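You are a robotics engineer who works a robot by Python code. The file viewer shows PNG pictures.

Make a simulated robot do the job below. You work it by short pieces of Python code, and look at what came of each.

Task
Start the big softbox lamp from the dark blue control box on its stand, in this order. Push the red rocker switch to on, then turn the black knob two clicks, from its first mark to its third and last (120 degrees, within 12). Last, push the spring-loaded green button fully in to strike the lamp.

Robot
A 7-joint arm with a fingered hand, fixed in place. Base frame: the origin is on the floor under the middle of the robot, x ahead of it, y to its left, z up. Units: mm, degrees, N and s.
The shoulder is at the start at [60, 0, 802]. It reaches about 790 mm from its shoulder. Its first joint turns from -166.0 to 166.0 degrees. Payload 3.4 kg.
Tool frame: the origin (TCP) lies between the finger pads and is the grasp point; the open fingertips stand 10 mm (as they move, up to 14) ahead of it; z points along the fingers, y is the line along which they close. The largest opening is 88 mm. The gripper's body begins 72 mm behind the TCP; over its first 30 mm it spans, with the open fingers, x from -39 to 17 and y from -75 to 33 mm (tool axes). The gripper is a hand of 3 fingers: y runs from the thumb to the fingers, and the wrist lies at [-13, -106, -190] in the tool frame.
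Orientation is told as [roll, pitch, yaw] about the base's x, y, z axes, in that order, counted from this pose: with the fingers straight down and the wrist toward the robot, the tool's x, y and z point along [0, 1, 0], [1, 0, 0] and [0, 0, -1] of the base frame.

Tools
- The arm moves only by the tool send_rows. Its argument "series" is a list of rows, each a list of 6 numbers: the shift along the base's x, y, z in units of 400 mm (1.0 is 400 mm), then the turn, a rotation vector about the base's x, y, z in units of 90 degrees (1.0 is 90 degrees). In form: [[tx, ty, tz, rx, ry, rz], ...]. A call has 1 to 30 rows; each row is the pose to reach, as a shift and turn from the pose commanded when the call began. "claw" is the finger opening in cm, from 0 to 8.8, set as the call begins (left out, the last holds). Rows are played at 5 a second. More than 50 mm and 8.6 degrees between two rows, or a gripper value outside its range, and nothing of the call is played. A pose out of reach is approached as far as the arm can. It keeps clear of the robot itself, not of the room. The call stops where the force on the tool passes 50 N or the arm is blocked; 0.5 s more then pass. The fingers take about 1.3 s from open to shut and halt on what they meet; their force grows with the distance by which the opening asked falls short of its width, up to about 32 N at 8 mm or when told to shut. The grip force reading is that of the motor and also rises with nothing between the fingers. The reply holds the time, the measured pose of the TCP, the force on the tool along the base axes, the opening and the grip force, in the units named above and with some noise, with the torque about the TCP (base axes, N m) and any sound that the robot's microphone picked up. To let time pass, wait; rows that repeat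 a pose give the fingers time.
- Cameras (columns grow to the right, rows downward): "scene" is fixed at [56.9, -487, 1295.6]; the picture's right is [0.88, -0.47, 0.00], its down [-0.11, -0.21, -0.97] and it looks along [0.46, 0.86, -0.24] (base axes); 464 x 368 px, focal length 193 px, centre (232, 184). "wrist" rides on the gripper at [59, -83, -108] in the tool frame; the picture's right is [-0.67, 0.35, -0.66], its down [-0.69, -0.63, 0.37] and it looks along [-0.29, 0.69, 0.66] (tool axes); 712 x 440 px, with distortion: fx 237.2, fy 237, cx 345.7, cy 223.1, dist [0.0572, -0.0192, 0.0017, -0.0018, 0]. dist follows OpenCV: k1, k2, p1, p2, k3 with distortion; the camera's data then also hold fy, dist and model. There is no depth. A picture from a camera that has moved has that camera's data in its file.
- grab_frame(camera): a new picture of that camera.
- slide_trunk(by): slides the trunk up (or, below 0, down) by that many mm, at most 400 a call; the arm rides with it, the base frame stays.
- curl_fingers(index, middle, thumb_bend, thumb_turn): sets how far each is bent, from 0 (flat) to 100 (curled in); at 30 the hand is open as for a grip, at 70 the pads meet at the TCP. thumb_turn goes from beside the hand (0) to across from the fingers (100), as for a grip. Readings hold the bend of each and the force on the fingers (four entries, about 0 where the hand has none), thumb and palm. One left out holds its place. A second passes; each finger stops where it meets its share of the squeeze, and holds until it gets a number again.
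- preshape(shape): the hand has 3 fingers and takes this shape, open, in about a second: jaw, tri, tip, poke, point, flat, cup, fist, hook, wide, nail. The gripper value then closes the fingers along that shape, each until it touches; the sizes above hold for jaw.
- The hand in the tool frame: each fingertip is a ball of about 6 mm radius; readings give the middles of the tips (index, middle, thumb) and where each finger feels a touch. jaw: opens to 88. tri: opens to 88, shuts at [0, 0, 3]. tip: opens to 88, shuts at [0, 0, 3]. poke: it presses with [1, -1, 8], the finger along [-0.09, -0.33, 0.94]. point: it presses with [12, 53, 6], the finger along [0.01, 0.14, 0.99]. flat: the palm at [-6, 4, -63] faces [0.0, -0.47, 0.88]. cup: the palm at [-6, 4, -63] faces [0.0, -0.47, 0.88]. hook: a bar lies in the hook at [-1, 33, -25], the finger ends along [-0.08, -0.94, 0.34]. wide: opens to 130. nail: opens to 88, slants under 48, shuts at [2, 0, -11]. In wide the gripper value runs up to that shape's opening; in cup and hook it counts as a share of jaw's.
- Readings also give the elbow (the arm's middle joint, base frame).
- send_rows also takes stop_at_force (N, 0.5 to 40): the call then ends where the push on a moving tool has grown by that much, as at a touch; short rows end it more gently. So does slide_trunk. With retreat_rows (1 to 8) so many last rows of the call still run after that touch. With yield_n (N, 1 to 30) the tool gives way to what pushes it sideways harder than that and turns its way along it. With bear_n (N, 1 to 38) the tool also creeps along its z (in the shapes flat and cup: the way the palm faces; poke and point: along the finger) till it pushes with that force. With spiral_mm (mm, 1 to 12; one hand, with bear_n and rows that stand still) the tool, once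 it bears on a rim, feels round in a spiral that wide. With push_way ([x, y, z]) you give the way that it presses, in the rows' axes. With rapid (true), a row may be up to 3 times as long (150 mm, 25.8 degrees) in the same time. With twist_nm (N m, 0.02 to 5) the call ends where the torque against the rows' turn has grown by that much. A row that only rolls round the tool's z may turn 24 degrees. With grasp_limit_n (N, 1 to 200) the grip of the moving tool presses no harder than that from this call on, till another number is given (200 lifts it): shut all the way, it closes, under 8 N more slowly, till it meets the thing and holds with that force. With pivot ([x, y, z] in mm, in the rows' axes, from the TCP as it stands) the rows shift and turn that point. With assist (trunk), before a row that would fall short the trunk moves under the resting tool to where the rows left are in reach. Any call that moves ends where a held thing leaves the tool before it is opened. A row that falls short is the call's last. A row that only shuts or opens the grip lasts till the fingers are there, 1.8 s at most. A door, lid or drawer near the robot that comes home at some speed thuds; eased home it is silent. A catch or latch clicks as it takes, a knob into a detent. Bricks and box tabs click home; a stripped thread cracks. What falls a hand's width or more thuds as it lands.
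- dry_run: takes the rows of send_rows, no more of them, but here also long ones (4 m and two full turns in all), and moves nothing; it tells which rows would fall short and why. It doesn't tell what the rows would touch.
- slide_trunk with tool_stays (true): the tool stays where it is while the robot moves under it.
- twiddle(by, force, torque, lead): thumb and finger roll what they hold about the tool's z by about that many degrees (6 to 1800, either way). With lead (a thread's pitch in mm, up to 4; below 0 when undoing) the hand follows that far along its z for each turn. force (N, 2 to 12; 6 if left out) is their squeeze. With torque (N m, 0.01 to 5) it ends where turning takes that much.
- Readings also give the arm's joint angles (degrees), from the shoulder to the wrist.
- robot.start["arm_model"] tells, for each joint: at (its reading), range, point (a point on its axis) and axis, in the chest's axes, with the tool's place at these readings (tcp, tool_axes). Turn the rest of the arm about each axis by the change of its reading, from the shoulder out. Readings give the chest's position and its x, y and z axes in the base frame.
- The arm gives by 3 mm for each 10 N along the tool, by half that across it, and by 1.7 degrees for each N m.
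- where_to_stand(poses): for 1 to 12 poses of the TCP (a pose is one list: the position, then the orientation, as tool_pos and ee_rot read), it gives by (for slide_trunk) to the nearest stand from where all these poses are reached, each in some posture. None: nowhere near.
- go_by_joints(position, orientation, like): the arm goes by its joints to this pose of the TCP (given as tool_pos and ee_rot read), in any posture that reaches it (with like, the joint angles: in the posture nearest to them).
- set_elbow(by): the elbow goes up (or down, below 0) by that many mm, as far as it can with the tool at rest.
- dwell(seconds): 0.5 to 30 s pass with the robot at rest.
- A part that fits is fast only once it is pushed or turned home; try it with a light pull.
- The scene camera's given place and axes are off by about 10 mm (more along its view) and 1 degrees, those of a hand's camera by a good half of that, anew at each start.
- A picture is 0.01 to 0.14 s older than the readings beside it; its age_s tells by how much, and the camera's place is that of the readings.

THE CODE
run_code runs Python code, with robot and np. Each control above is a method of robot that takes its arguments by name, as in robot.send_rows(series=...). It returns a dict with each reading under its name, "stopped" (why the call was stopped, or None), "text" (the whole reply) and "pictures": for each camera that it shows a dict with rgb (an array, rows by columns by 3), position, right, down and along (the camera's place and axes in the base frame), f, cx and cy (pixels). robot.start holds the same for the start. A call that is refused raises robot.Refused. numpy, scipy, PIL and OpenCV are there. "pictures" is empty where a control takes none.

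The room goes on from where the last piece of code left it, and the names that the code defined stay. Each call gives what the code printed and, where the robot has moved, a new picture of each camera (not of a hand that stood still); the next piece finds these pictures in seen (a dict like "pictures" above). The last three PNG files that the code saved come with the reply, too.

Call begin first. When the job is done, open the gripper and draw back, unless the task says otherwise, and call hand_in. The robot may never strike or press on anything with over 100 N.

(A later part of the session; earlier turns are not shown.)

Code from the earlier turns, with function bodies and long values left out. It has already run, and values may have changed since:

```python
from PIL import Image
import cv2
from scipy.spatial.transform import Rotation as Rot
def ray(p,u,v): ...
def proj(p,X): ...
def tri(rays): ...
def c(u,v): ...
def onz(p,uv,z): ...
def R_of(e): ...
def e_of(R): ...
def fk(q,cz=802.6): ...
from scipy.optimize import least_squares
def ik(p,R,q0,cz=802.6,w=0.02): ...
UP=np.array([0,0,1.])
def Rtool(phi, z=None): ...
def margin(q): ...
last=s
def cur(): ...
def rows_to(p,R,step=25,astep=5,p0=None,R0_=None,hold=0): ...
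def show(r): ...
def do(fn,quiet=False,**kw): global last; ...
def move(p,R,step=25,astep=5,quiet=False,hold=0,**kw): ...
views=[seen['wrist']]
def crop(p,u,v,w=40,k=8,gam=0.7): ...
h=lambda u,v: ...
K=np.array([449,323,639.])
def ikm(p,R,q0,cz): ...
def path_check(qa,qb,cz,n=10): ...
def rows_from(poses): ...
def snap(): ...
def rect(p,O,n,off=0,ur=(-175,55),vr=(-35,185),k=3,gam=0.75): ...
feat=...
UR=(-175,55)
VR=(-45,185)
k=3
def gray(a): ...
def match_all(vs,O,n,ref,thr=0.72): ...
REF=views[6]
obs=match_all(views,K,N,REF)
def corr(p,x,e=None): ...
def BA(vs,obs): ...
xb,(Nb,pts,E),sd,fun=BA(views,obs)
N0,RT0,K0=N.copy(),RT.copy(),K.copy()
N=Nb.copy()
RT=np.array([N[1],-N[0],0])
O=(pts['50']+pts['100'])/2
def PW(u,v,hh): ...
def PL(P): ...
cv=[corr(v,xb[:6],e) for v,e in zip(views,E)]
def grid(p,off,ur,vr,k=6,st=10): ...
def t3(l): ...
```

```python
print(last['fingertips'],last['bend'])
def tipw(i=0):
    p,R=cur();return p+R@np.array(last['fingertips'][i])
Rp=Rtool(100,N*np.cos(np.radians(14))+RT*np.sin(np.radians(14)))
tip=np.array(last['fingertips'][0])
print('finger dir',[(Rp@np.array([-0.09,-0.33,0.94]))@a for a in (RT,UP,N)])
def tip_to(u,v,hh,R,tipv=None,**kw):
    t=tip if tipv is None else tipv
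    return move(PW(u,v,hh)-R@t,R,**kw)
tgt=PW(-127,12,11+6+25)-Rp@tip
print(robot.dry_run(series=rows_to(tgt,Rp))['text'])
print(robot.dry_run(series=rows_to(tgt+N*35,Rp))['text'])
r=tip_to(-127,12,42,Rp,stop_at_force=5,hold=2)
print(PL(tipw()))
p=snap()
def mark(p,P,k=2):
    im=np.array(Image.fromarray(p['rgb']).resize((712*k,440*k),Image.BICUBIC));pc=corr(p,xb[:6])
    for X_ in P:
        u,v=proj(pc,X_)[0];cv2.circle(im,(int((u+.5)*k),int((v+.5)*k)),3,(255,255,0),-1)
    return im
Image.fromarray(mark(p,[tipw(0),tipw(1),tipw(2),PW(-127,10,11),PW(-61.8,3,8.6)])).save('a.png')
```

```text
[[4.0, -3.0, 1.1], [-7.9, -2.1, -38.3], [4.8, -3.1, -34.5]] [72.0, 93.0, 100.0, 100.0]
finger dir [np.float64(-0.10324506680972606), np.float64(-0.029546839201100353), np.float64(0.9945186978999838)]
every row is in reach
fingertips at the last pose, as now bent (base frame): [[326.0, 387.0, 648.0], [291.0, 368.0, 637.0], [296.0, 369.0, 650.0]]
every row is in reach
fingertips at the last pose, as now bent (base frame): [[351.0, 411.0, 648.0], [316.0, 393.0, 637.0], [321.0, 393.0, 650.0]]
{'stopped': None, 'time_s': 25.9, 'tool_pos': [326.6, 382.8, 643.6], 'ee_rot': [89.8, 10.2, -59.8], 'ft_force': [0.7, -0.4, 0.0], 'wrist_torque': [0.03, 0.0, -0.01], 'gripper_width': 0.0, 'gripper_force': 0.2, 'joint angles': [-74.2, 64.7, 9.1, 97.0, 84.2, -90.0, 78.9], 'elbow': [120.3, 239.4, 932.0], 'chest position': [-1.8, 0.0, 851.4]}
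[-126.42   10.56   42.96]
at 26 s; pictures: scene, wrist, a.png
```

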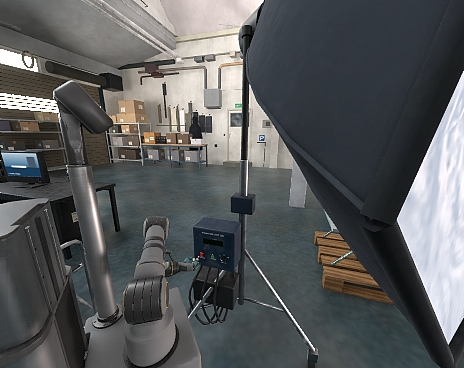

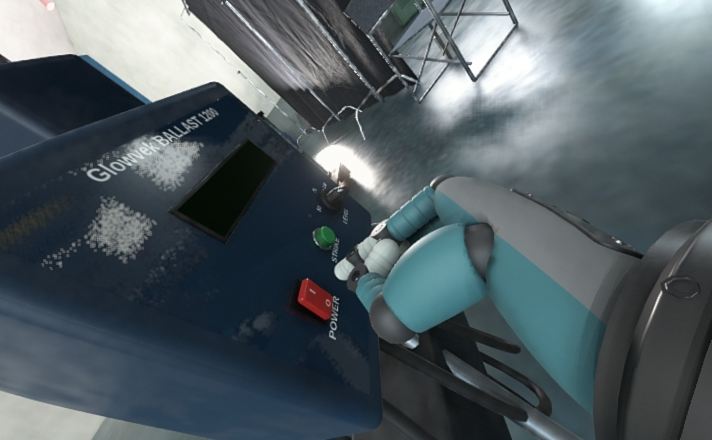

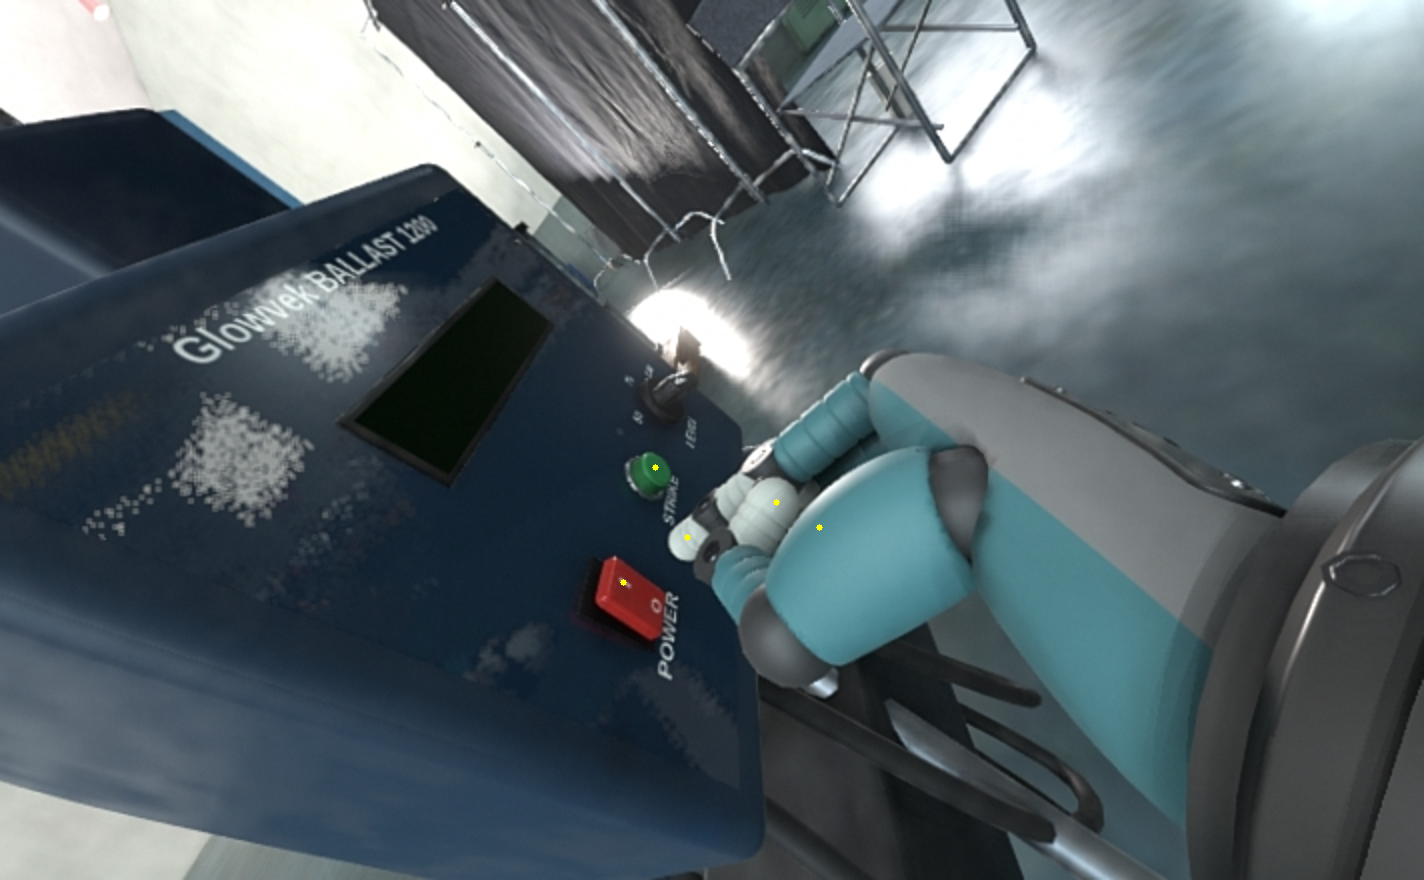

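```python
def step(du,dv,din,n=1,hold=0,**kw):
    d=RT*du+UP*dv+N*din
    rows=[[float(x) for x in np.r_[d*(i/n)/400,0,0,0]] for i in range(1,n+1)]
    r=do(robot.send_rows,quiet=True,series=rows+[rows[-1]]*hold,**kw);rep(r);return r
def rep(r):
    F=np.array(r['ft_force'])
    extra=[l for l in r['text'].split('\n') if any(w in l.lower() for w in ('sound','click','hear','touch','stop','mean','short'))]
    print('tip',PL(tipw()).round(1),'F(u,v,out)',np.array([F@RT,F@UP,-F@N]).round(1),'ff',r['finger forces'],r['fingertips'][0],extra)
step(-0.5,1.5,18,n=4,hold=1,stop_at_force=2.5)
for i in range(8):
    r=step(0,0,1.5,hold=2,stop_at_force=6)
    if -np.array(r['ft_force'])@N>1.5 or r['stopped'] or 'click' in r['text']: break
print(r['text'])
```

```text
tip [-127.1   13.    23.4] F(u,v,out) [-0.  -0.6 -0.7] ff [0.0, 0.0, 0.1, 0.1, 0.1, 0.0] [4.0, -3.0, 1.1] []
tip [-126.5   14.6   23.6] F(u,v,out) [-0.3 -1.4 -0.6] ff [0.1, 0.0, 0.1, 0.1, 0.0, 0.0] [4.0, -3.0, 1.1] ['mean force: [-0.07, 0.01, -0.14]']
tip [-128.    13.2   20.8] F(u,v,out) [0.2 0.5 0.4] ff [0.0, 0.1, 0.0, 0.0, 0.1, 0.0] [4.0, -3.0, 1.1] ['mean force: [0.45, 0.41, 0.41]']
tip [-126.6   12.2   18.5] F(u,v,out) [ 1.   0.1 -0.7] ff [0.0, 0.1, 0.0, 0.0, 0.1, 0.0] [4.0, -3.0, 1.1] ['mean force: [0.38, 0.07, -0.06]']
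tip [-126.2   13.1   16.9] F(u,v,out) [-0.3  0.1  0. ] ff [0.0, 0.1, 0.0, 0.1, 0.0, 0.0] [4.0, -3.0, 1.1] ['mean force: [-0.18, 0.29, -0.06]']
tip [-127.4   10.2   14.9] F(u,v,out) [-0.1  0.4  0.8] ff [0.7, 0.0, 0.0, 0.0, 0.1, 0.0] [1.6, -2.5, 1.8] ['mean force: [-0.67, -0.65, 0.15]', 'touch: [[4.2, 0.5, 7.8], -, -]']
tip [-123.1   10.    13.8] F(u,v,out) [1.  0.2 0.3] ff [0.7, 0.1, 0.0, 0.0, 0.0, 0.0] [2.3, 1.0, 2.6] ['mean force: [-0.48, -0.11, 0.05]', 'touch: [[-3.1, 2.3, 8.7], -, -]', 'heard: click']
time_s: 32.7
tool_pos: [346.6, 403.3, 645.4]
ee_rot: [89.8, 10.2, -59.8]
ft_force: [0.5, -0.9, 0.2]
mean force: [-0.48, -0.11, 0.05]
wrist_torque: [-0.02, 0.0, -0.02]
gripper_width: 0.0
gripper_force: 0.0
shape: poke
bend: [71.0, 93.0, 100.0, 100.0]
finger forces: [0.7, 0.1, 0.0, 0.0, 0.0, 0.0]
fingertips: [[2.3, 1.0, 2.6], [-7.9, -2.1, -38.3], [4.8, -3.1, -34.5]]
touch: [[-3.1, 2.3, 8.7], -, -]
joint angles: [-73.2, 66.4, 8.2, 91.1, 83.0, -88.2, 74.7]
elbow: [130.7, 241.7, 927.0]
joints allow a turn about the tool's z of: [160.0, -170.0]
trunk travel left (down, up): [-325.0, 265.0]
chest position: [-1.8, 0.0, 851.4]
chest axes: [[1.0, 0.0, 0.0007], [0.0, 1.0, -0.0014], [-0.0007, 0.0014, 1.0]]
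heard: click
at 33 s; pictures: scene, wrist
```

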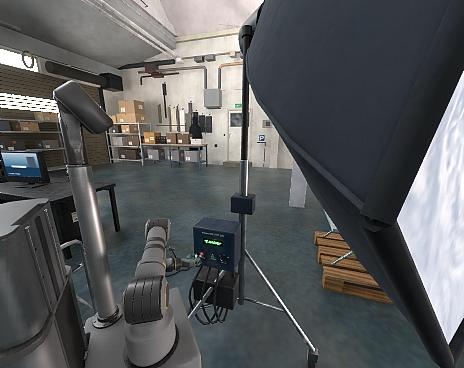

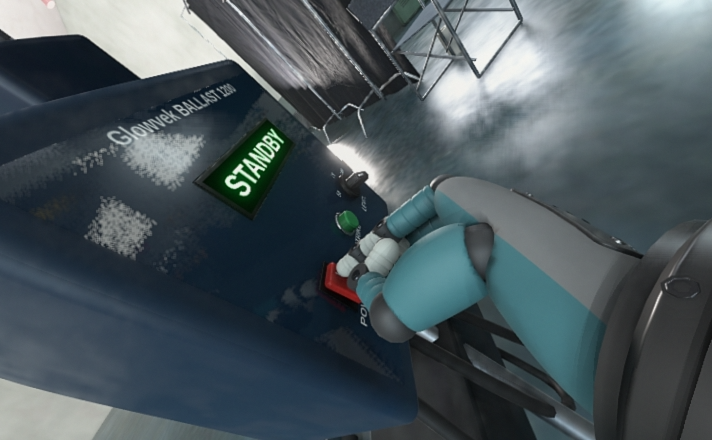

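```python
step(0,0,-45,n=5,hold=1)
r=move(PW(-60,10,85),Rtool(90),hold=2)
p=snap()
Image.fromarray(rect(corr(p,xb[:6]),O,N,0,(-160,50),(-40,160),5)).save('a.png')
```

```text
tip [-127.1   12.6   58.4] F(u,v,out) [-0.8 -0.9 -0.6] ff [0.0, 0.1, 0.0, 0.0, 0.0, 0.0] [2.5, -2.3, 2.0] []
{'stopped': None, 'time_s': 36.1, 'tool_pos': [343.0, 310.3, 646.8], 'ee_rot': [90.0, 0.5, -45.4], 'ft_force': [0.3, -0.2, -0.6], 'wrist_torque': [-0.02, 0.01, 0.02], 'gripper_width': 0.0, 'gripper_force': 0.1, 'joint angles': [-74.8, 61.1, -1.0, 122.1, 66.7, -90.1, 93.5], 'elbow': [124.1, 234.6, 949.0], 'chest position': [-1.7, -0.1, 851.1]}
at 36 s; pictures: scene, wrist, a.png
```

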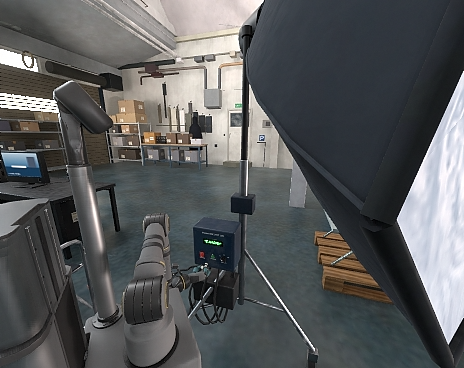

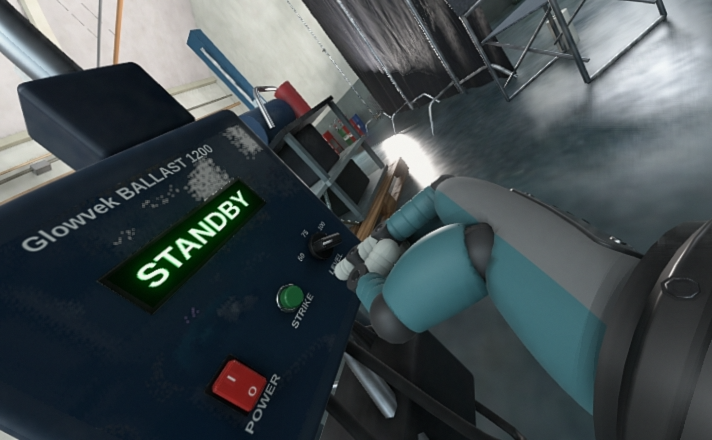

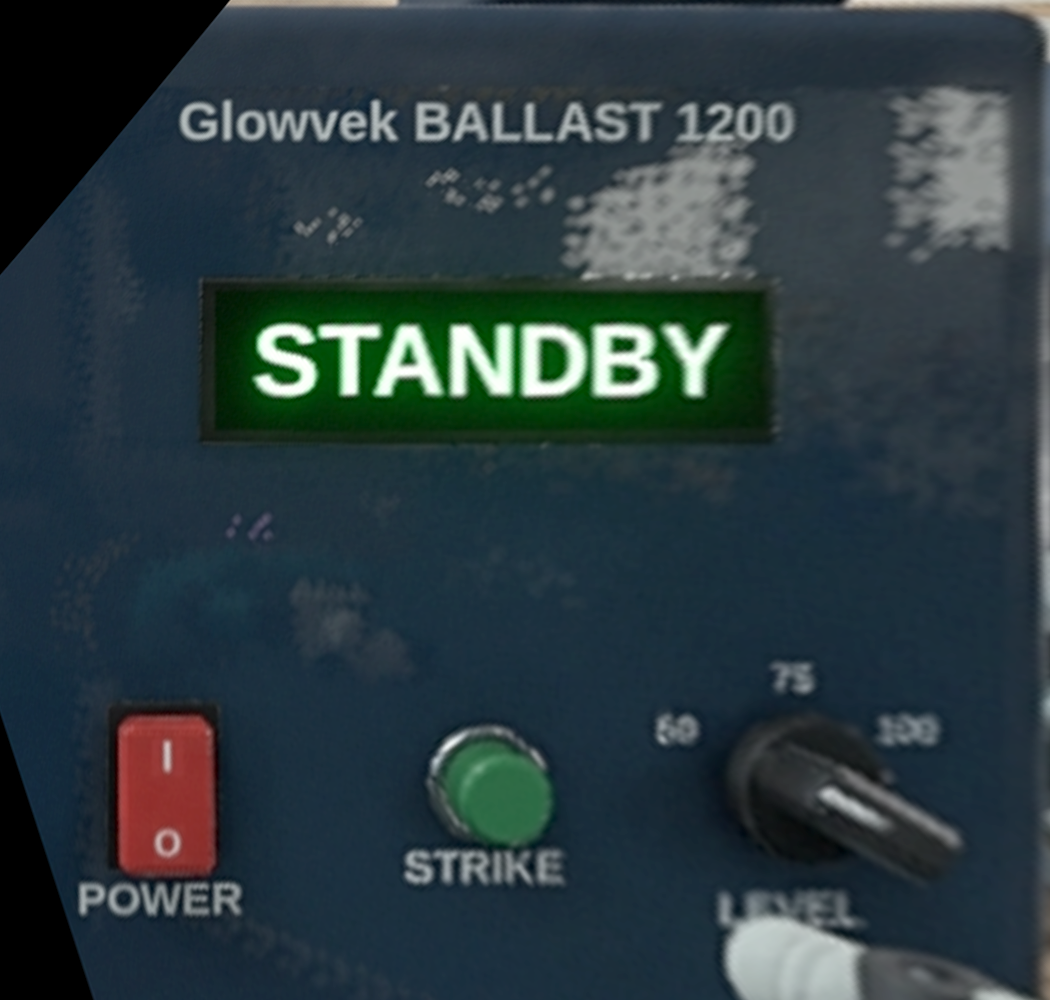

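```python
do(robot.preshape,shape='jaw')
r=do(robot.send_rows,series=[[0]*6]*6,claw=2.8);print(r['fingertips'],r['bend'])
tg=PW(0,3,55)
rows=rows_to(tg,Rtool(30))
print(robot.dry_run(series=rows)['text'])
poses=[(tg+(cur()[0]-tg)*(1-t),Rtool(90-60*t)) for t in np.linspace(0,1,9)[1:]]+[(PW(0,3,18),Rtool(30))]+[(PW(0,3,18),Rtool(a)) for a in range(38,160,8)]
print(robot.dry_run(series=rows_from(poses))['text'])
```

```text
{'stopped': None, 'time_s': 37.0, 'tool_pos': [343.0, 310.4, 646.8], 'ee_rot': [90.0, 0.5, -45.4], 'ft_force': [0.0, -0.1, -0.9], 'wrist_torque': [0.01, -0.04, 0.01], 'gripper_width': 80.5, 'gripper_force': 0.1, 'joint angles': [-74.8, 61.1, -1.0, 122.0, 66.7, -90.1, 93.5], 'elbow': [124.1, 234.6, 949.0], 'chest position': [-1.8, -0.1, 851.1]}
{'stopped': None, 'time_s': 39.7, 'tool_pos': [343.0, 310.4, 646.8], 'ee_rot': [90.0, 0.5, -45.4], 'ft_force': [-0.2, 0.2, -0.4], 'wrist_torque': [-0.01, -0.02, 0.01], 'gripper_width': 29.3, 'gripper_force': 0.1, 'joint angles': [-74.8, 61.1, -1.0, 122.0, 66.7, -90.1, 93.5], 'elbow': [124.1, 234.6, 949.0], 'chest position': [-1.8, -0.1, 851.1]}
[[4.5, 20.4, 1.9], [-9.3, 18.9, 2.6], [0.0, -21.3, 2.0]] [57.0, 58.0, 56.0, 100.0]
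would fall short: row 9, 10, 11, 12, 13 (row 9: the arm would meet the robot's body; short by 7.0 mm and 6.0 degrees; another posture of the arm reaches the last pose; with assist the robot looks for a place from which the rows are in reach)
fingertips at the last pose, as now bent (base frame): [[412.0, 283.0, 660.0], [420.0, 274.0, 652.0], [400.0, 293.0, 622.0]]
would fall short: row 6, 7, 8 (row 6: the arm would meet the robot's body; short by 9.0 mm and 8.0 degrees; another posture of the arm reaches the last pose; with assist the robot looks for a place from which the rows are in reach)
fingertips at the last pose, as now bent (base frame): [[443.0, 304.0, 623.0], [434.0, 313.0, 619.0], [428.0, 317.0, 659.0]]
at 40 s; pictures: scene, wrist
```

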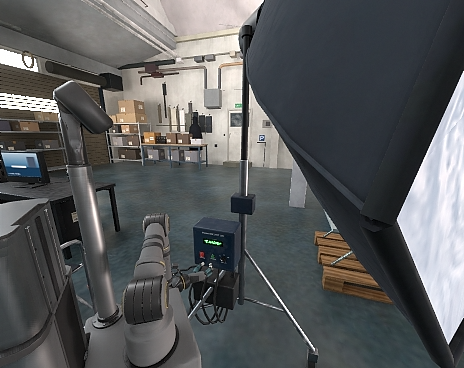

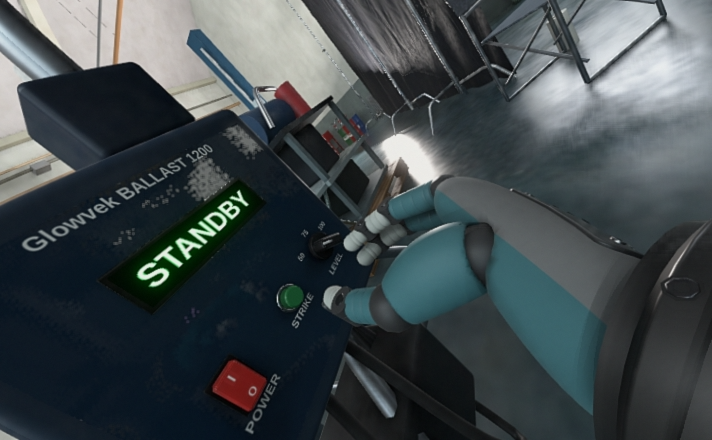

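```python
ps=[list(map(float,np.r_[PW(0,3,hh),e_of(Rtool(a))])) for a,hh in ((30,50),(30,17),(60,17),(90,17),(120,17),(153,17),(153,50),(60,60))]
r_=robot.where_to_stand(poses=ps);print(r_['text'])
for tilt in (0,10,15,20):
    z=N*np.cos(np.radians(tilt))-UP*np.sin(np.radians(tilt))
    tg=PW(0,3,45)
    print(tilt,robot.dry_run(series=rows_to(tg,Rtool(30,z)))['text'].split('\n')[0])
for a in (30,):
  for hh in (17,30,40):
    print(a,hh,robot.dry_run(series=rows_to(PW(0,3,hh),Rtool(a)))['text'].split('\n')[0])
```

```text
by: 0.0
0 every row is in reach
10 would fall short: row 7, 8, 9, 10, 11, 12, 13 (row 7: the arm would meet the robot's body; short by 9.0 mm and 7.0 degrees; another posture of the arm reaches the last pose; with assist the robot looks for a place from which the rows are in reach)
15 would fall short: row 6, 7, 8, 9, 10, 11, 12, 13 (row 6: the arm would meet the robot's body; short by 7.0 mm and 6.0 degrees; another posture of the arm reaches the last pose; with assist the robot looks for a place from which the rows are in reach)
20 would fall short: row 5, 6, 7, 8, 9, 10, 11, 12, 13 (row 5: the arm would meet the robot's body; short by 4.0 mm and 4.0 degrees; another posture of the arm reaches the last pose; with assist the robot looks for a place from which the rows are in reach)
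30 17 every row is in reach
30 30 every row is in reach
30 40 every row is in reach
at 40 s; pictures: scene, wrist
```

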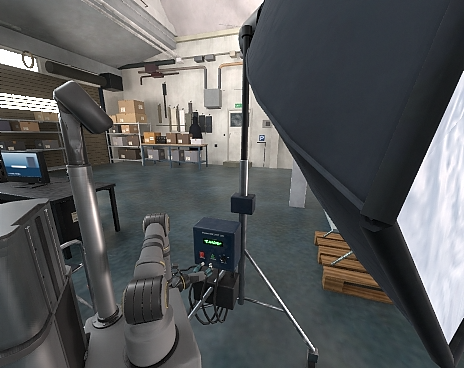

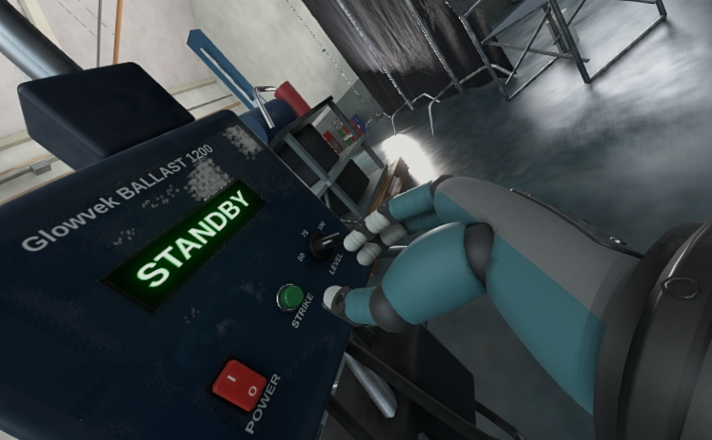

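```python
r=move(PW(0,3,58),Rtool(85),stop_at_force=5,hold=1)
r=do(robot.slide_trunk,by=-70,tool_stays=True)
for hh in (45,55,65,80):
    print(hh,robot.dry_run(series=rows_to(PW(0,3,hh),Rtool(30)))['text'].split('\n')[0])
poses=[(PW(0,3,58-13*t),Rtool(85-55*t)) for t in np.linspace(0,1,9)[1:]]+[(PW(0,3,17),Rtool(30))]+[(PW(0,3,17),Rtool(a)) for a in range(38,160,8)]+[(PW(0,3,45),Rtool(155))]
print(robot.dry_run(series=rows_from(poses))['text'])
```

```text
{'stopped': None, 'time_s': 43.1, 'tool_pos': [402.1, 281.9, 639.4], 'ee_rot': [90.0, -5.2, -45.4], 'ft_force': [0.1, 0.1, -0.3], 'wrist_torque': [0.03, 0.01, -0.05], 'gripper_width': 29.3, 'gripper_force': 0.1, 'joint angles': [-70.1, 66.1, -9.1, 119.4, 58.4, -88.8, 94.8], 'elbow': [150.7, 236.7, 924.4], 'chest position': [-1.7, -0.2, 851.1]}
{'stopped': None, 'time_s': 44.9, 'tool_pos': [402.0, 281.8, 641.1], 'ee_rot': [90.0, -5.3, -45.4], 'ft_force': [0.6, -1.0, 0.1], 'wrist_torque': [0.01, -0.01, -0.03], 'gripper_width': 29.3, 'gripper_force': 0.1, 'joint angles': [-72.3, 50.5, -11.8, 129.5, 57.0, -85.2, 90.3], 'elbow': [137.9, 210.2, 926.6], 'chest position': [-0.8, 1.8, 783.4]}
45 every row is in reach
55 every row is in reach
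65 would fall short: row 2, 3, 4, 5, 6, 7, 8, 9, 10, 11 (row 2: the arm would meet the robot's body; short by 1.0 mm and 7.0 degrees; another posture of the arm reaches the last pose; with assist the robot looks for a place from which the rows are in reach)
80 would fall short: row 1, 2, 3, 4, 5, 6, 7, 8, 9, 10, 11 (row 1: the arm would meet the robot's body; short by 1.0 mm and 4.0 degrees; another posture of the arm reaches the last pose; with assist the robot looks for a place from which the rows are in reach)
every row is in reach
fingertips at the last pose, as now bent (base frame): [[425.0, 287.0, 623.0], [416.0, 296.0, 618.0], [409.0, 302.0, 658.0]]
at 45 s; pictures: scene, wrist
```

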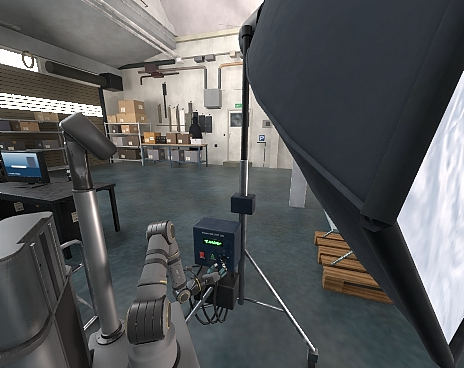

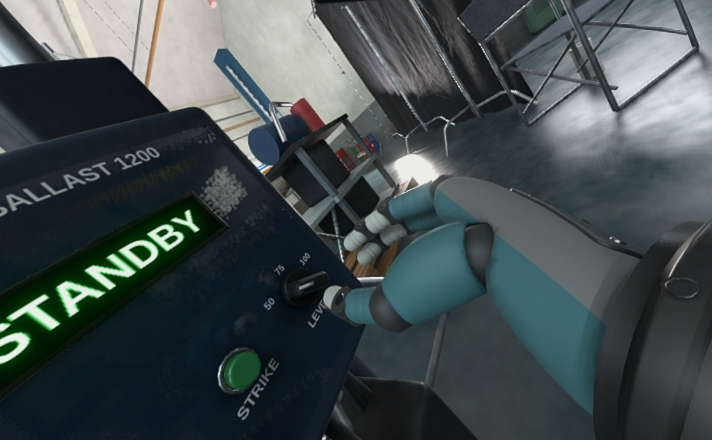

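```python
gc=np.array([-1.5,-0.5,0])
def kp(a,hh): R=Rtool(a);return (PW(0,3,hh)-R@gc,R)
poses=[kp(85-55*t,58-13*t) for t in np.linspace(0,1,12)[1:]]
r=do(robot.send_rows,series=rows_from(poses+poses[-1:]*2),stop_at_force=6)
p=snap();print([PL(tipw(i)) for i in range(3)])
Image.fromarray(mark(p,[tipw(0),tipw(1),tipw(2),PW(0,3,23.5),PW(-12,9.8,23.3),PW(-61.8,3,8.6)])).save('a.png')
Image.fromarray(np.hstack([grid(corr(p,xb[:6]),off,(-40,40),(-35,40),8) for off in (0,23.5)])).save('b.png')
```

```text
{'stopped': None, 'time_s': 48.0, 'tool_pos': [413.2, 295.4, 639.5], 'ee_rot': [90.1, -60.0, -45.7], 'ft_force': [-0.2, -0.4, -0.7], 'wrist_torque': [-0.02, 0.02, -0.03], 'gripper_width': 29.3, 'gripper_force': 0.0, 'joint angles': [-85.0, 77.5, -31.7, 116.9, 61.1, -101.6, 64.5], 'elbow': [98.7, 258.1, 807.3], 'chest position': [0.6, 0.9, 781.8]}
[array([ 4.82, 21.92, 42.17]), array([16.02, 13.72, 41.49]), array([-12.13, -16.44,  42.01])]
at 48 s; pictures: scene, wrist, a.png, b.png
```

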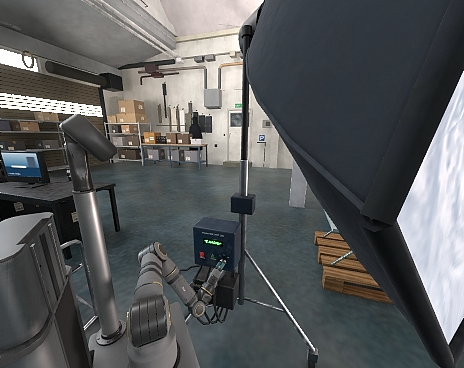

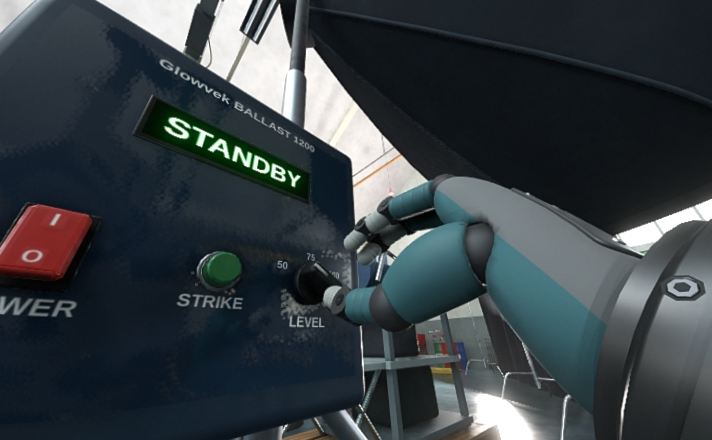

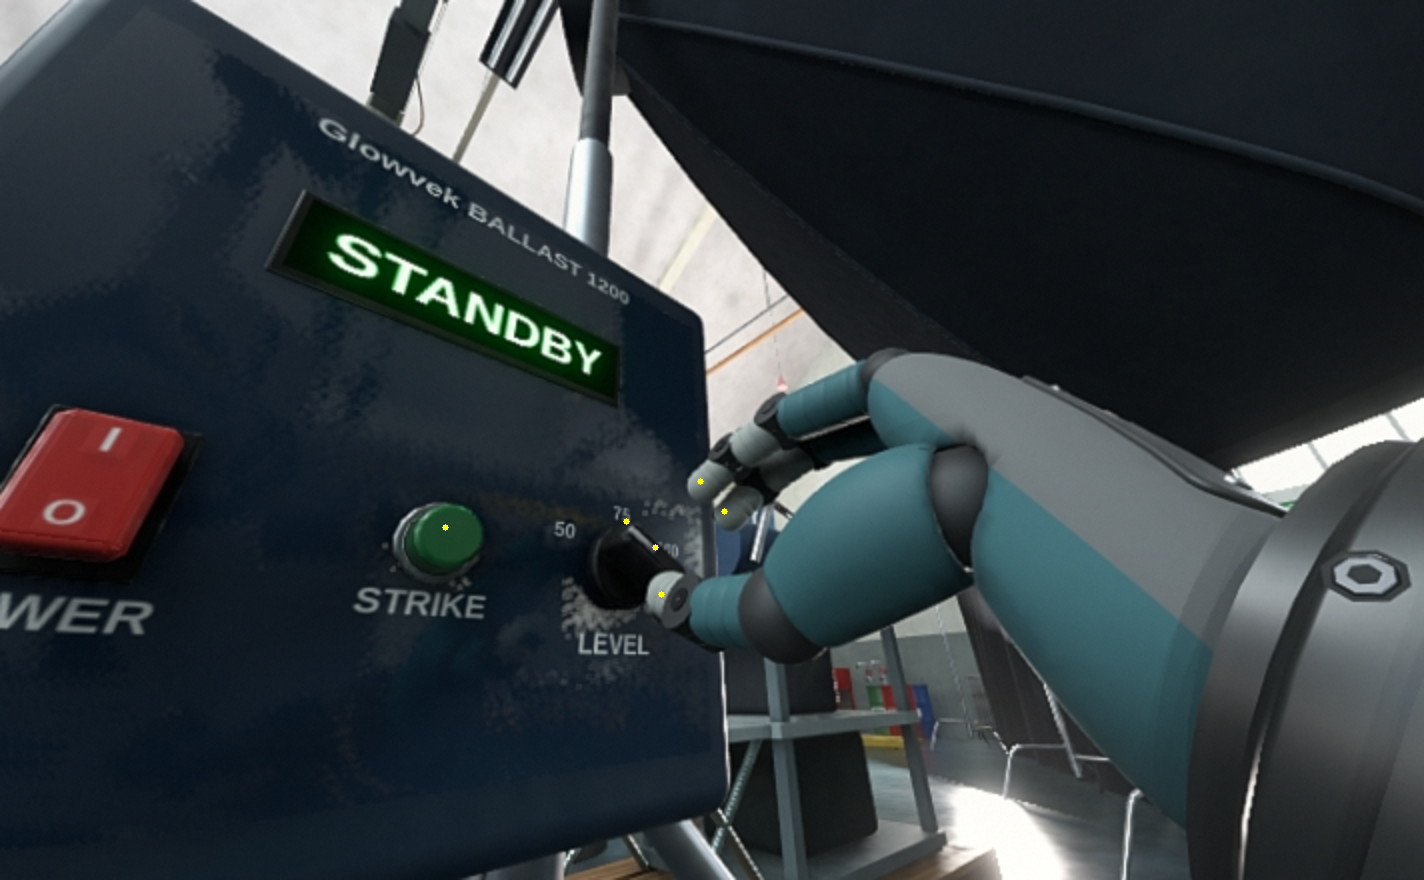

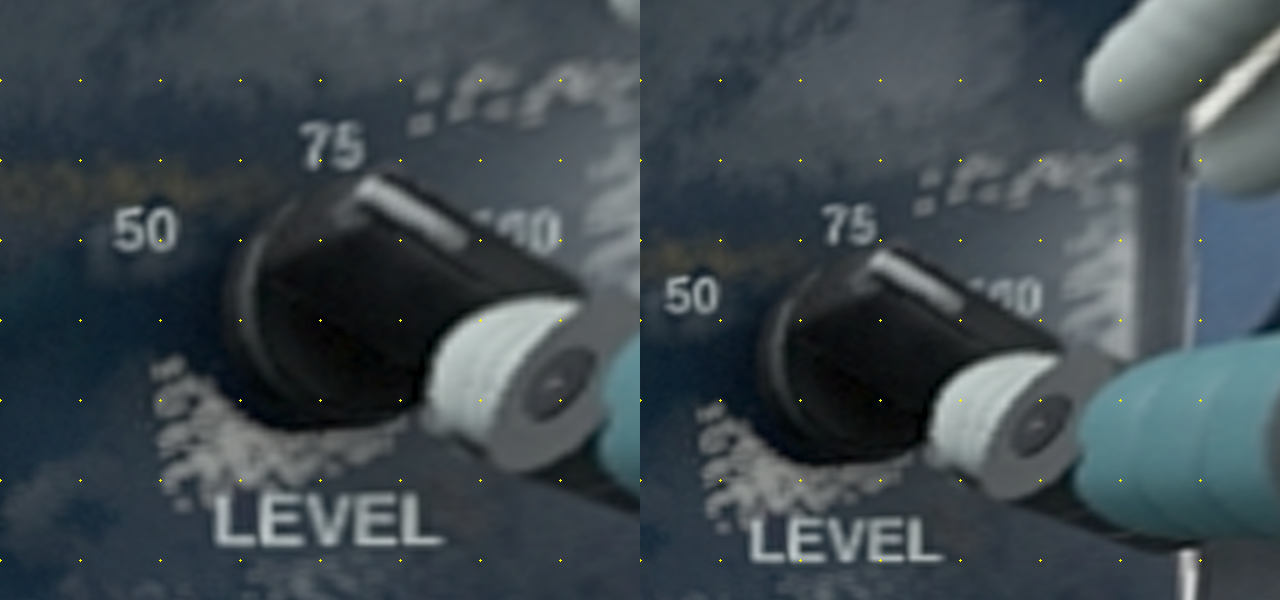

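```python
Ncur,RTcur=N.copy(),RT.copy()
def match_new(v,i,thr=0.7):
    global N
    vc=corr(v,xb[:6]);Ns=N;N=N0
    try: oo=match_all([vc],O,Ns,REF,thr)
    finally: N=Ns
    return oo
# template coordinates are relative to the old origin, so shift the origin accordingly
def match_new(v,i,thr=0.7):
    global N
    vc=corr(v,xb[:6]);Ns=N;N=N0
    O2=pts['75']-RT*(UR[0]+feat['75'][0]/2)-UP*(VR[1]-feat['75'][1]/2)
    try: oo=match_all([vc],O2,Ns,REF,thr)
    finally: N=Ns
    return [(i,)+o[1:] for o in oo]
obs2=list(obs)
for i in range(7,len(views)):
    oo=match_new(views[i],i);obs2+=oo;print(i,[o[1] for o in oo])
xb2,(Nb2,pts2,E2),sd,fun=BA(views,obs2)
print(xb2[:8],sd,np.abs(fun[:2*len(obs2)]).mean()*.5);print(E2)
for n_ in ('50','75','100','LEVEL','STRIKE','POWER'): print(n_,PL(pts[n_]),PL(pts2[n_]))
```

```text
7 ['50', '75', '100', 'POWER', 'STRIKE', 'LEVEL', 'dtl', 'dbl', 'dtr', 'dbr', 'AST', 'Glo']
8 ['50', '75', '100', 'POWER', 'STRIKE', 'dtl', 'dbl', 'dtr', 'dbr', 'BAL', 'AST', 'vek', 'Glo']
9 ['50', 'STRIKE', 'LEVEL', 'dtl', 'dbl', 'BAL', 'AST', 'vek', 'Glo']
[-5.37 -1.76 -0.89 -0.35  0.27 -0.14 44.82 -0.06] [0.67 0.74 1.25 0.15 0.13 0.16 0.21 0.67] 0.32284173390984755
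[[-0.1   0.51  0.33  0.06 -0.1   0.08]
 [-0.09 -0.16 -0.12 -0.08  0.03  0.03]
 [ 0.17 -0.22  0.18  0.02 -0.04 -0.08]
 [-0.2  -0.34  0.04 -0.01  0.07 -0.01]
 [ 0.63 -0.16 -0.38 -0.02  0.05 -0.07]
 [-0.2   0.08 -0.05 -0.01  0.01  0.01]
 [ 0.9   0.03 -0.24  0.    0.05 -0.03]
 [-0.07  0.23  0.23 -0.04 -0.05  0.01]
 [ 0.05 -0.47 -0.31 -0.03  0.06 -0.12]
 [-0.94  0.8   0.29 -0.07  0.03  0.14]]
50 [-23.03  13.38  -0.  ] [-22.09  12.53  -0.62]
75 [ 0.31 24.07 -0.  ] [ 1.21 23.2  -0.76]
100 [23.03 13.43 -0.  ] [24.   12.5  -0.89]
LEVEL [ -0.51 -22.69  -0.  ] [  0.55 -23.82  -0.76]
STRIKE [-62.04 -13.94  -0.  ] [-60.89 -14.78  -0.4 ]
POWER [-127.42  -20.43   -0.  ] [-126.11  -21.17   -0.01]
at 48 s; pictures: none, as the robot has not moved
```

```python
O=O+RT*1.0+UP*(-0.9)+N*0.75
N=Nb2.copy();RT=np.array([N[1],-N[0],0]);xb=xb2;pts=pts2
poses=[kp(30,hh) for hh in (40,35,30,26,22,18.5,18.5,18.5)]
r=do(robot.send_rows,series=rows_from(poses),stop_at_force=3)
rep(r);print([PL(tipw(i)) for i in range(3)],PL(cur()[0]+cur()[1]@gc))
p=snap()
Image.fromarray(crop(p,345,275,70,6)).save('a.png')
```

```text
{'stopped': None, 'time_s': 49.7, 'tool_pos': [433.6, 311.3, 641.6], 'ee_rot': [90.2, -60.1, -45.2], 'ft_force': [-0.4, 0.4, 0.0], 'wrist_torque': [-0.01, 0.0, -0.02], 'gripper_width': 29.3, 'gripper_force': 0.0, 'joint angles': [-83.4, 78.1, -33.4, 112.0, 58.6, -98.8, 62.3], 'elbow': [110.2, 253.8, 804.8], 'chest position': [0.6, 0.9, 781.8]}
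tip [ 6.6 24.9 17.2] F(u,v,out) [-0.6  0.   0. ] ff [0.0, 0.1, 0.1, 0.1, 0.1, 0.0] [4.5, 20.4, 1.9] ['mean force: [0.12, -0.04, 0.16]']
[array([ 6.62, 24.93, 17.22]), array([17.83, 16.75, 16.48]), array([-10.27, -13.46,  17.1 ])] [ 1.4   3.82 19.1 ]
at 50 s; pictures: scene, wrist, a.png
```

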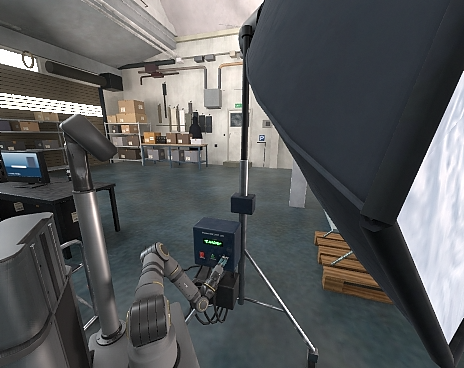

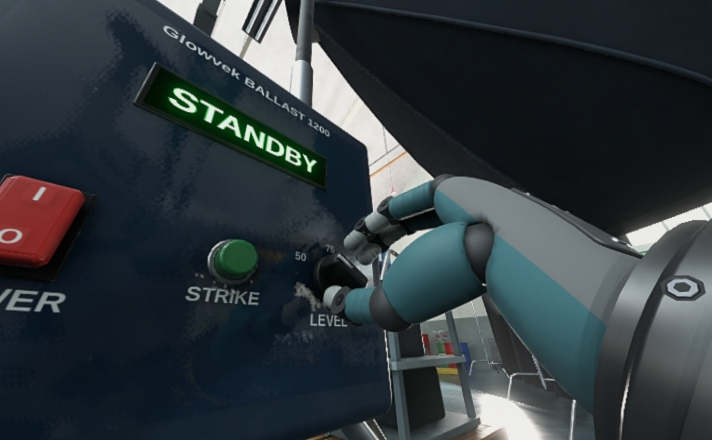

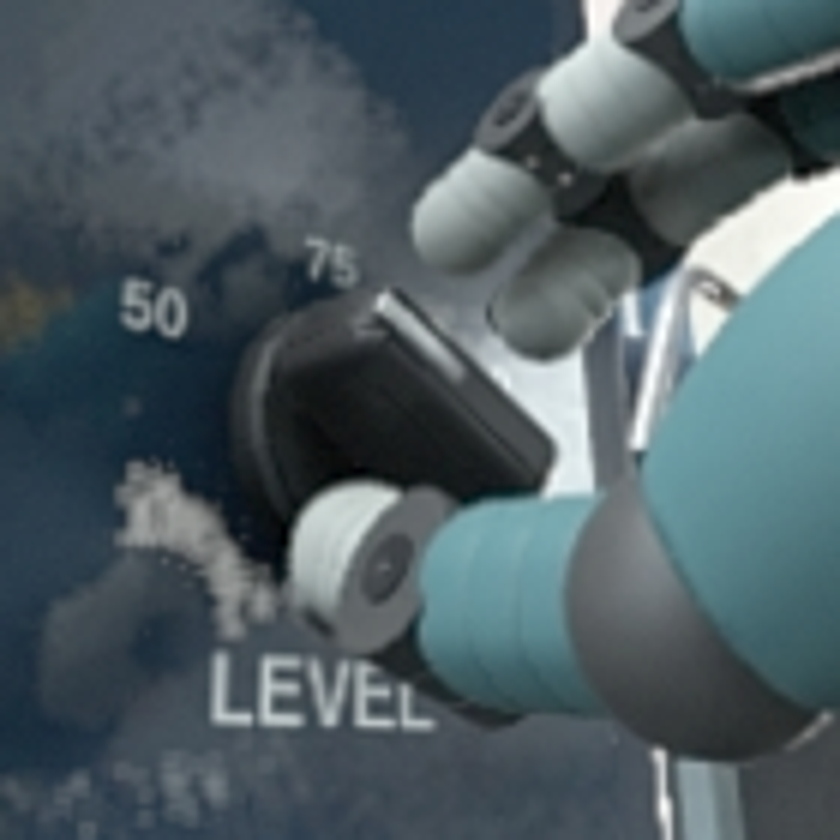

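```python
step(-1.2,-0.9,1.2,hold=2)
r=do(robot.send_rows,series=[[0]*6]*8,claw=0,grasp_limit_n=15)
rep(r);print(r['text']);print([PL(tipw(i)) for i in range(3)],PL(cur()[0]+cur()[1]@gc))
p=snap()
Image.fromarray(crop(p,345,275,70,6)).save('a.png')
```

```text
tip [ 2.7 23.  16.6] F(u,v,out) [ 0.2  0.2 -0.9] ff [0.1, 0.0, 0.0, 0.0, 0.0, 0.1] [4.5, 20.4, 1.9] ['mean force: [-0.13, 0.13, -0.01]']
{'stopped': None, 'time_s': 53.5, 'tool_pos': [432.9, 314.9, 640.3], 'ee_rot': [90.1, -60.0, -45.2], 'ft_force': [0.5, 1.0, 2.1], 'wrist_torque': [0.0, -0.05, -0.01], 'gripper_width': 8.1, 'gripper_force': 15.2, 'joint angles': [-83.5, 78.2, -33.3, 111.5, 58.7, -98.6, 61.9], 'elbow': [108.2, 254.6, 806.3], 'chest position': [0.6, 0.8, 781.8]}
tip [-3.5 13.5 13.2] F(u,v,out) [-0.4  2.1 -1.1] ff [9.4, 4.4, 0.0, 0.1, 11.5, 0.1] [5.6, 8.1, 3.9] ['mean force: [0.45, 0.09, 1.14]', 'touch: [[5.0, 5.3, 2.9], [-9.7, 5.3, 2.5], [1.1, -6.4, 1.2]]']
time_s: 53.5
tool_pos: [432.9, 314.9, 640.3]
ee_rot: [90.1, -60.0, -45.2]
ft_force: [0.5, 1.0, 2.1]
mean force: [0.45, 0.09, 1.14]
wrist_torque: [0.0, -0.05, -0.01]
gripper_width: 8.1
gripper_force: 15.2
shape: jaw
bend: [68.0, 68.0, 66.0, 100.0]
finger forces: [9.4, 4.4, 0.0, 0.1, 11.5, 0.1]
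fingertips: [[5.6, 8.1, 3.9], [-9.7, 8.6, 3.1], [1.6, -10.0, 2.6]]
touch: [[5.0, 5.3, 2.9], [-9.7, 5.3, 2.5], [1.1, -6.4, 1.2]]
joint angles: [-83.5, 78.2, -33.3, 111.5, 58.7, -98.6, 61.9]
elbow: [108.2, 254.6, 806.3]
joints allow a turn about the tool's z of: [150.0, -70.0]
trunk travel left (down, up): [-255.0, 335.0]
chest position: [0.6, 0.8, 781.8]
chest axes: [[1.0, 0.0, 0.0006], [0.0, 1.0, -0.0012], [-0.0006, 0.0012, 1.0]]
[array([-3.5 , 13.52, 13.17]), array([10.  ,  6.3 , 13.95]), array([-9.08, -4.16, 14.46])] [-1.65  2.52 17.06]
at 54 s; pictures: scene, wrist, a.png
```

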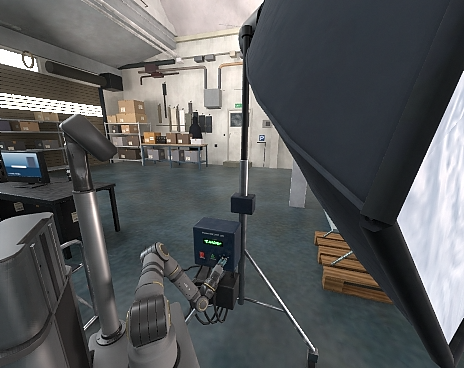

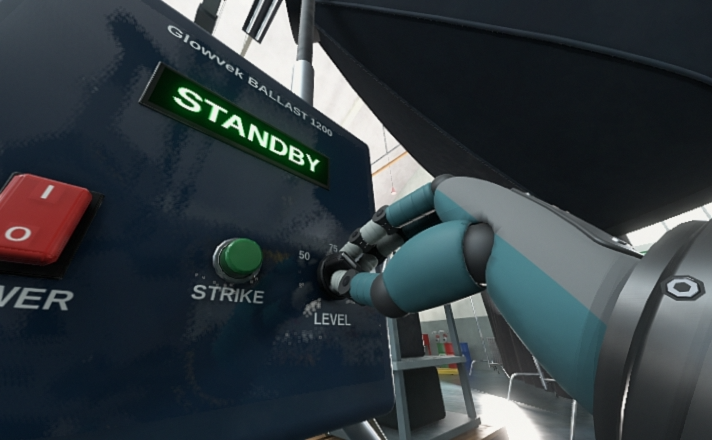

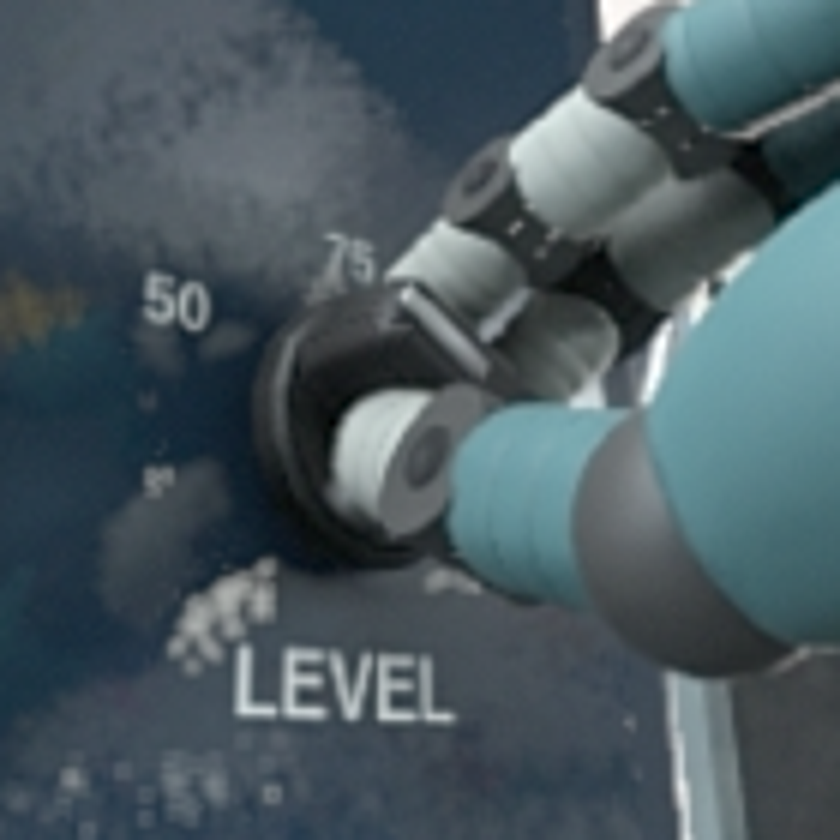

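```python
pivt=cur()[1].T@(PW(0,3,17)-cur()[0]);pivt[2]=0;print(pivt)
def phi_now():
    y=cur()[1][:,1];return np.degrees(np.arctan2(y@RT,y@UP))
def turn(a,st=4,hold=2,**kw):
    n=int(np.ceil(abs(a)/st))
    rows=[[0,0,0]+[float(x) for x in N*a*(i/n)/90] for i in range(1,n+1)]
    r=do(robot.send_rows,quiet=True,series=rows+[rows[-1]]*hold,pivot=[float(x) for x in cur()[1]@pivt],**kw)
    print('phi',round(phi_now(),1),'tq',round(float(np.array(r['wrist_torque'])@N),3),'piv',PL(cur()[0]+cur()[1]@pivt).round(1),r['stopped'],r['gripper_width']);rep(r);return r
for i in range(4):
    r=turn(15,twist_nm=0.6)
    if r['stopped'] or np.linalg.norm(r['ft_force'])>10: break
p=snap()
Image.fromarray(crop(p,345,275,70,6)).save('a.png')
```

```text
[-2.68  0.74  0.  ]
phi 44.9 tq -0.007 piv [ 1.1  3.4 17.8] None 7.8
tip [ 0.5 15.  15.2] F(u,v,out) [-0.1  1.1  1.8] ff [7.9, 6.0, 0.0, 0.0, 13.5, 0.1] [5.9, 8.5, 2.6] ['mean force: [-0.32, -0.5, -0.55]', 'touch: [[6.1, 4.0, 3.3], [-8.9, 4.9, 2.5], [-0.3, -6.1, 2.1]]']
phi 60.0 tq -0.014 piv [ 1.1  2.9 17.6] None 6.8
tip [ 3.2 13.2 14.6] F(u,v,out) [ 1.3 -1.6 -1.7] ff [7.6, 4.4, 0.0, 0.1, 12.5, 0.0] [5.1, 7.7, 3.0] ['mean force: [1.11, 0.87, -1.24]', 'touch: [[5.1, 3.6, 3.3], [-9.2, 4.7, 3.5], [0.0, -5.7, 2.9]]']
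phi 74.9 tq 0.05 piv [ 1.1  2.5 17.5] None 6.8
tip [ 5.8 11.8 14.5] F(u,v,out) [-0.2 -2.3 -0.9] ff [7.6, 4.4, 0.1, 0.1, 13.1, 0.0] [5.1, 7.7, 3.0] ['mean force: [0.68, 0.71, -1.91]', 'touch: [[4.3, 4.0, 3.1], [-9.3, 5.6, 3.7], [0.5, -5.2, 2.3]]']
phi 89.9 tq -0.021 piv [ 1.2  2.8 16.8] None 6.8
tip [ 8.2 10.6 13.9] F(u,v,out) [ 2.8 -3.5  1.2] ff [8.8, 5.1, 0.0, 0.0, 12.1, 0.1] [5.1, 7.7, 3.0] ['mean force: [0.29, -1.5, -2.88]', 'touch: [[4.9, 5.8, 3.4], [-8.5, 5.0, 3.4], [-0.4, -6.2, 2.1]]', 'heard: click']
at 59 s; pictures: scene, wrist, a.png
```

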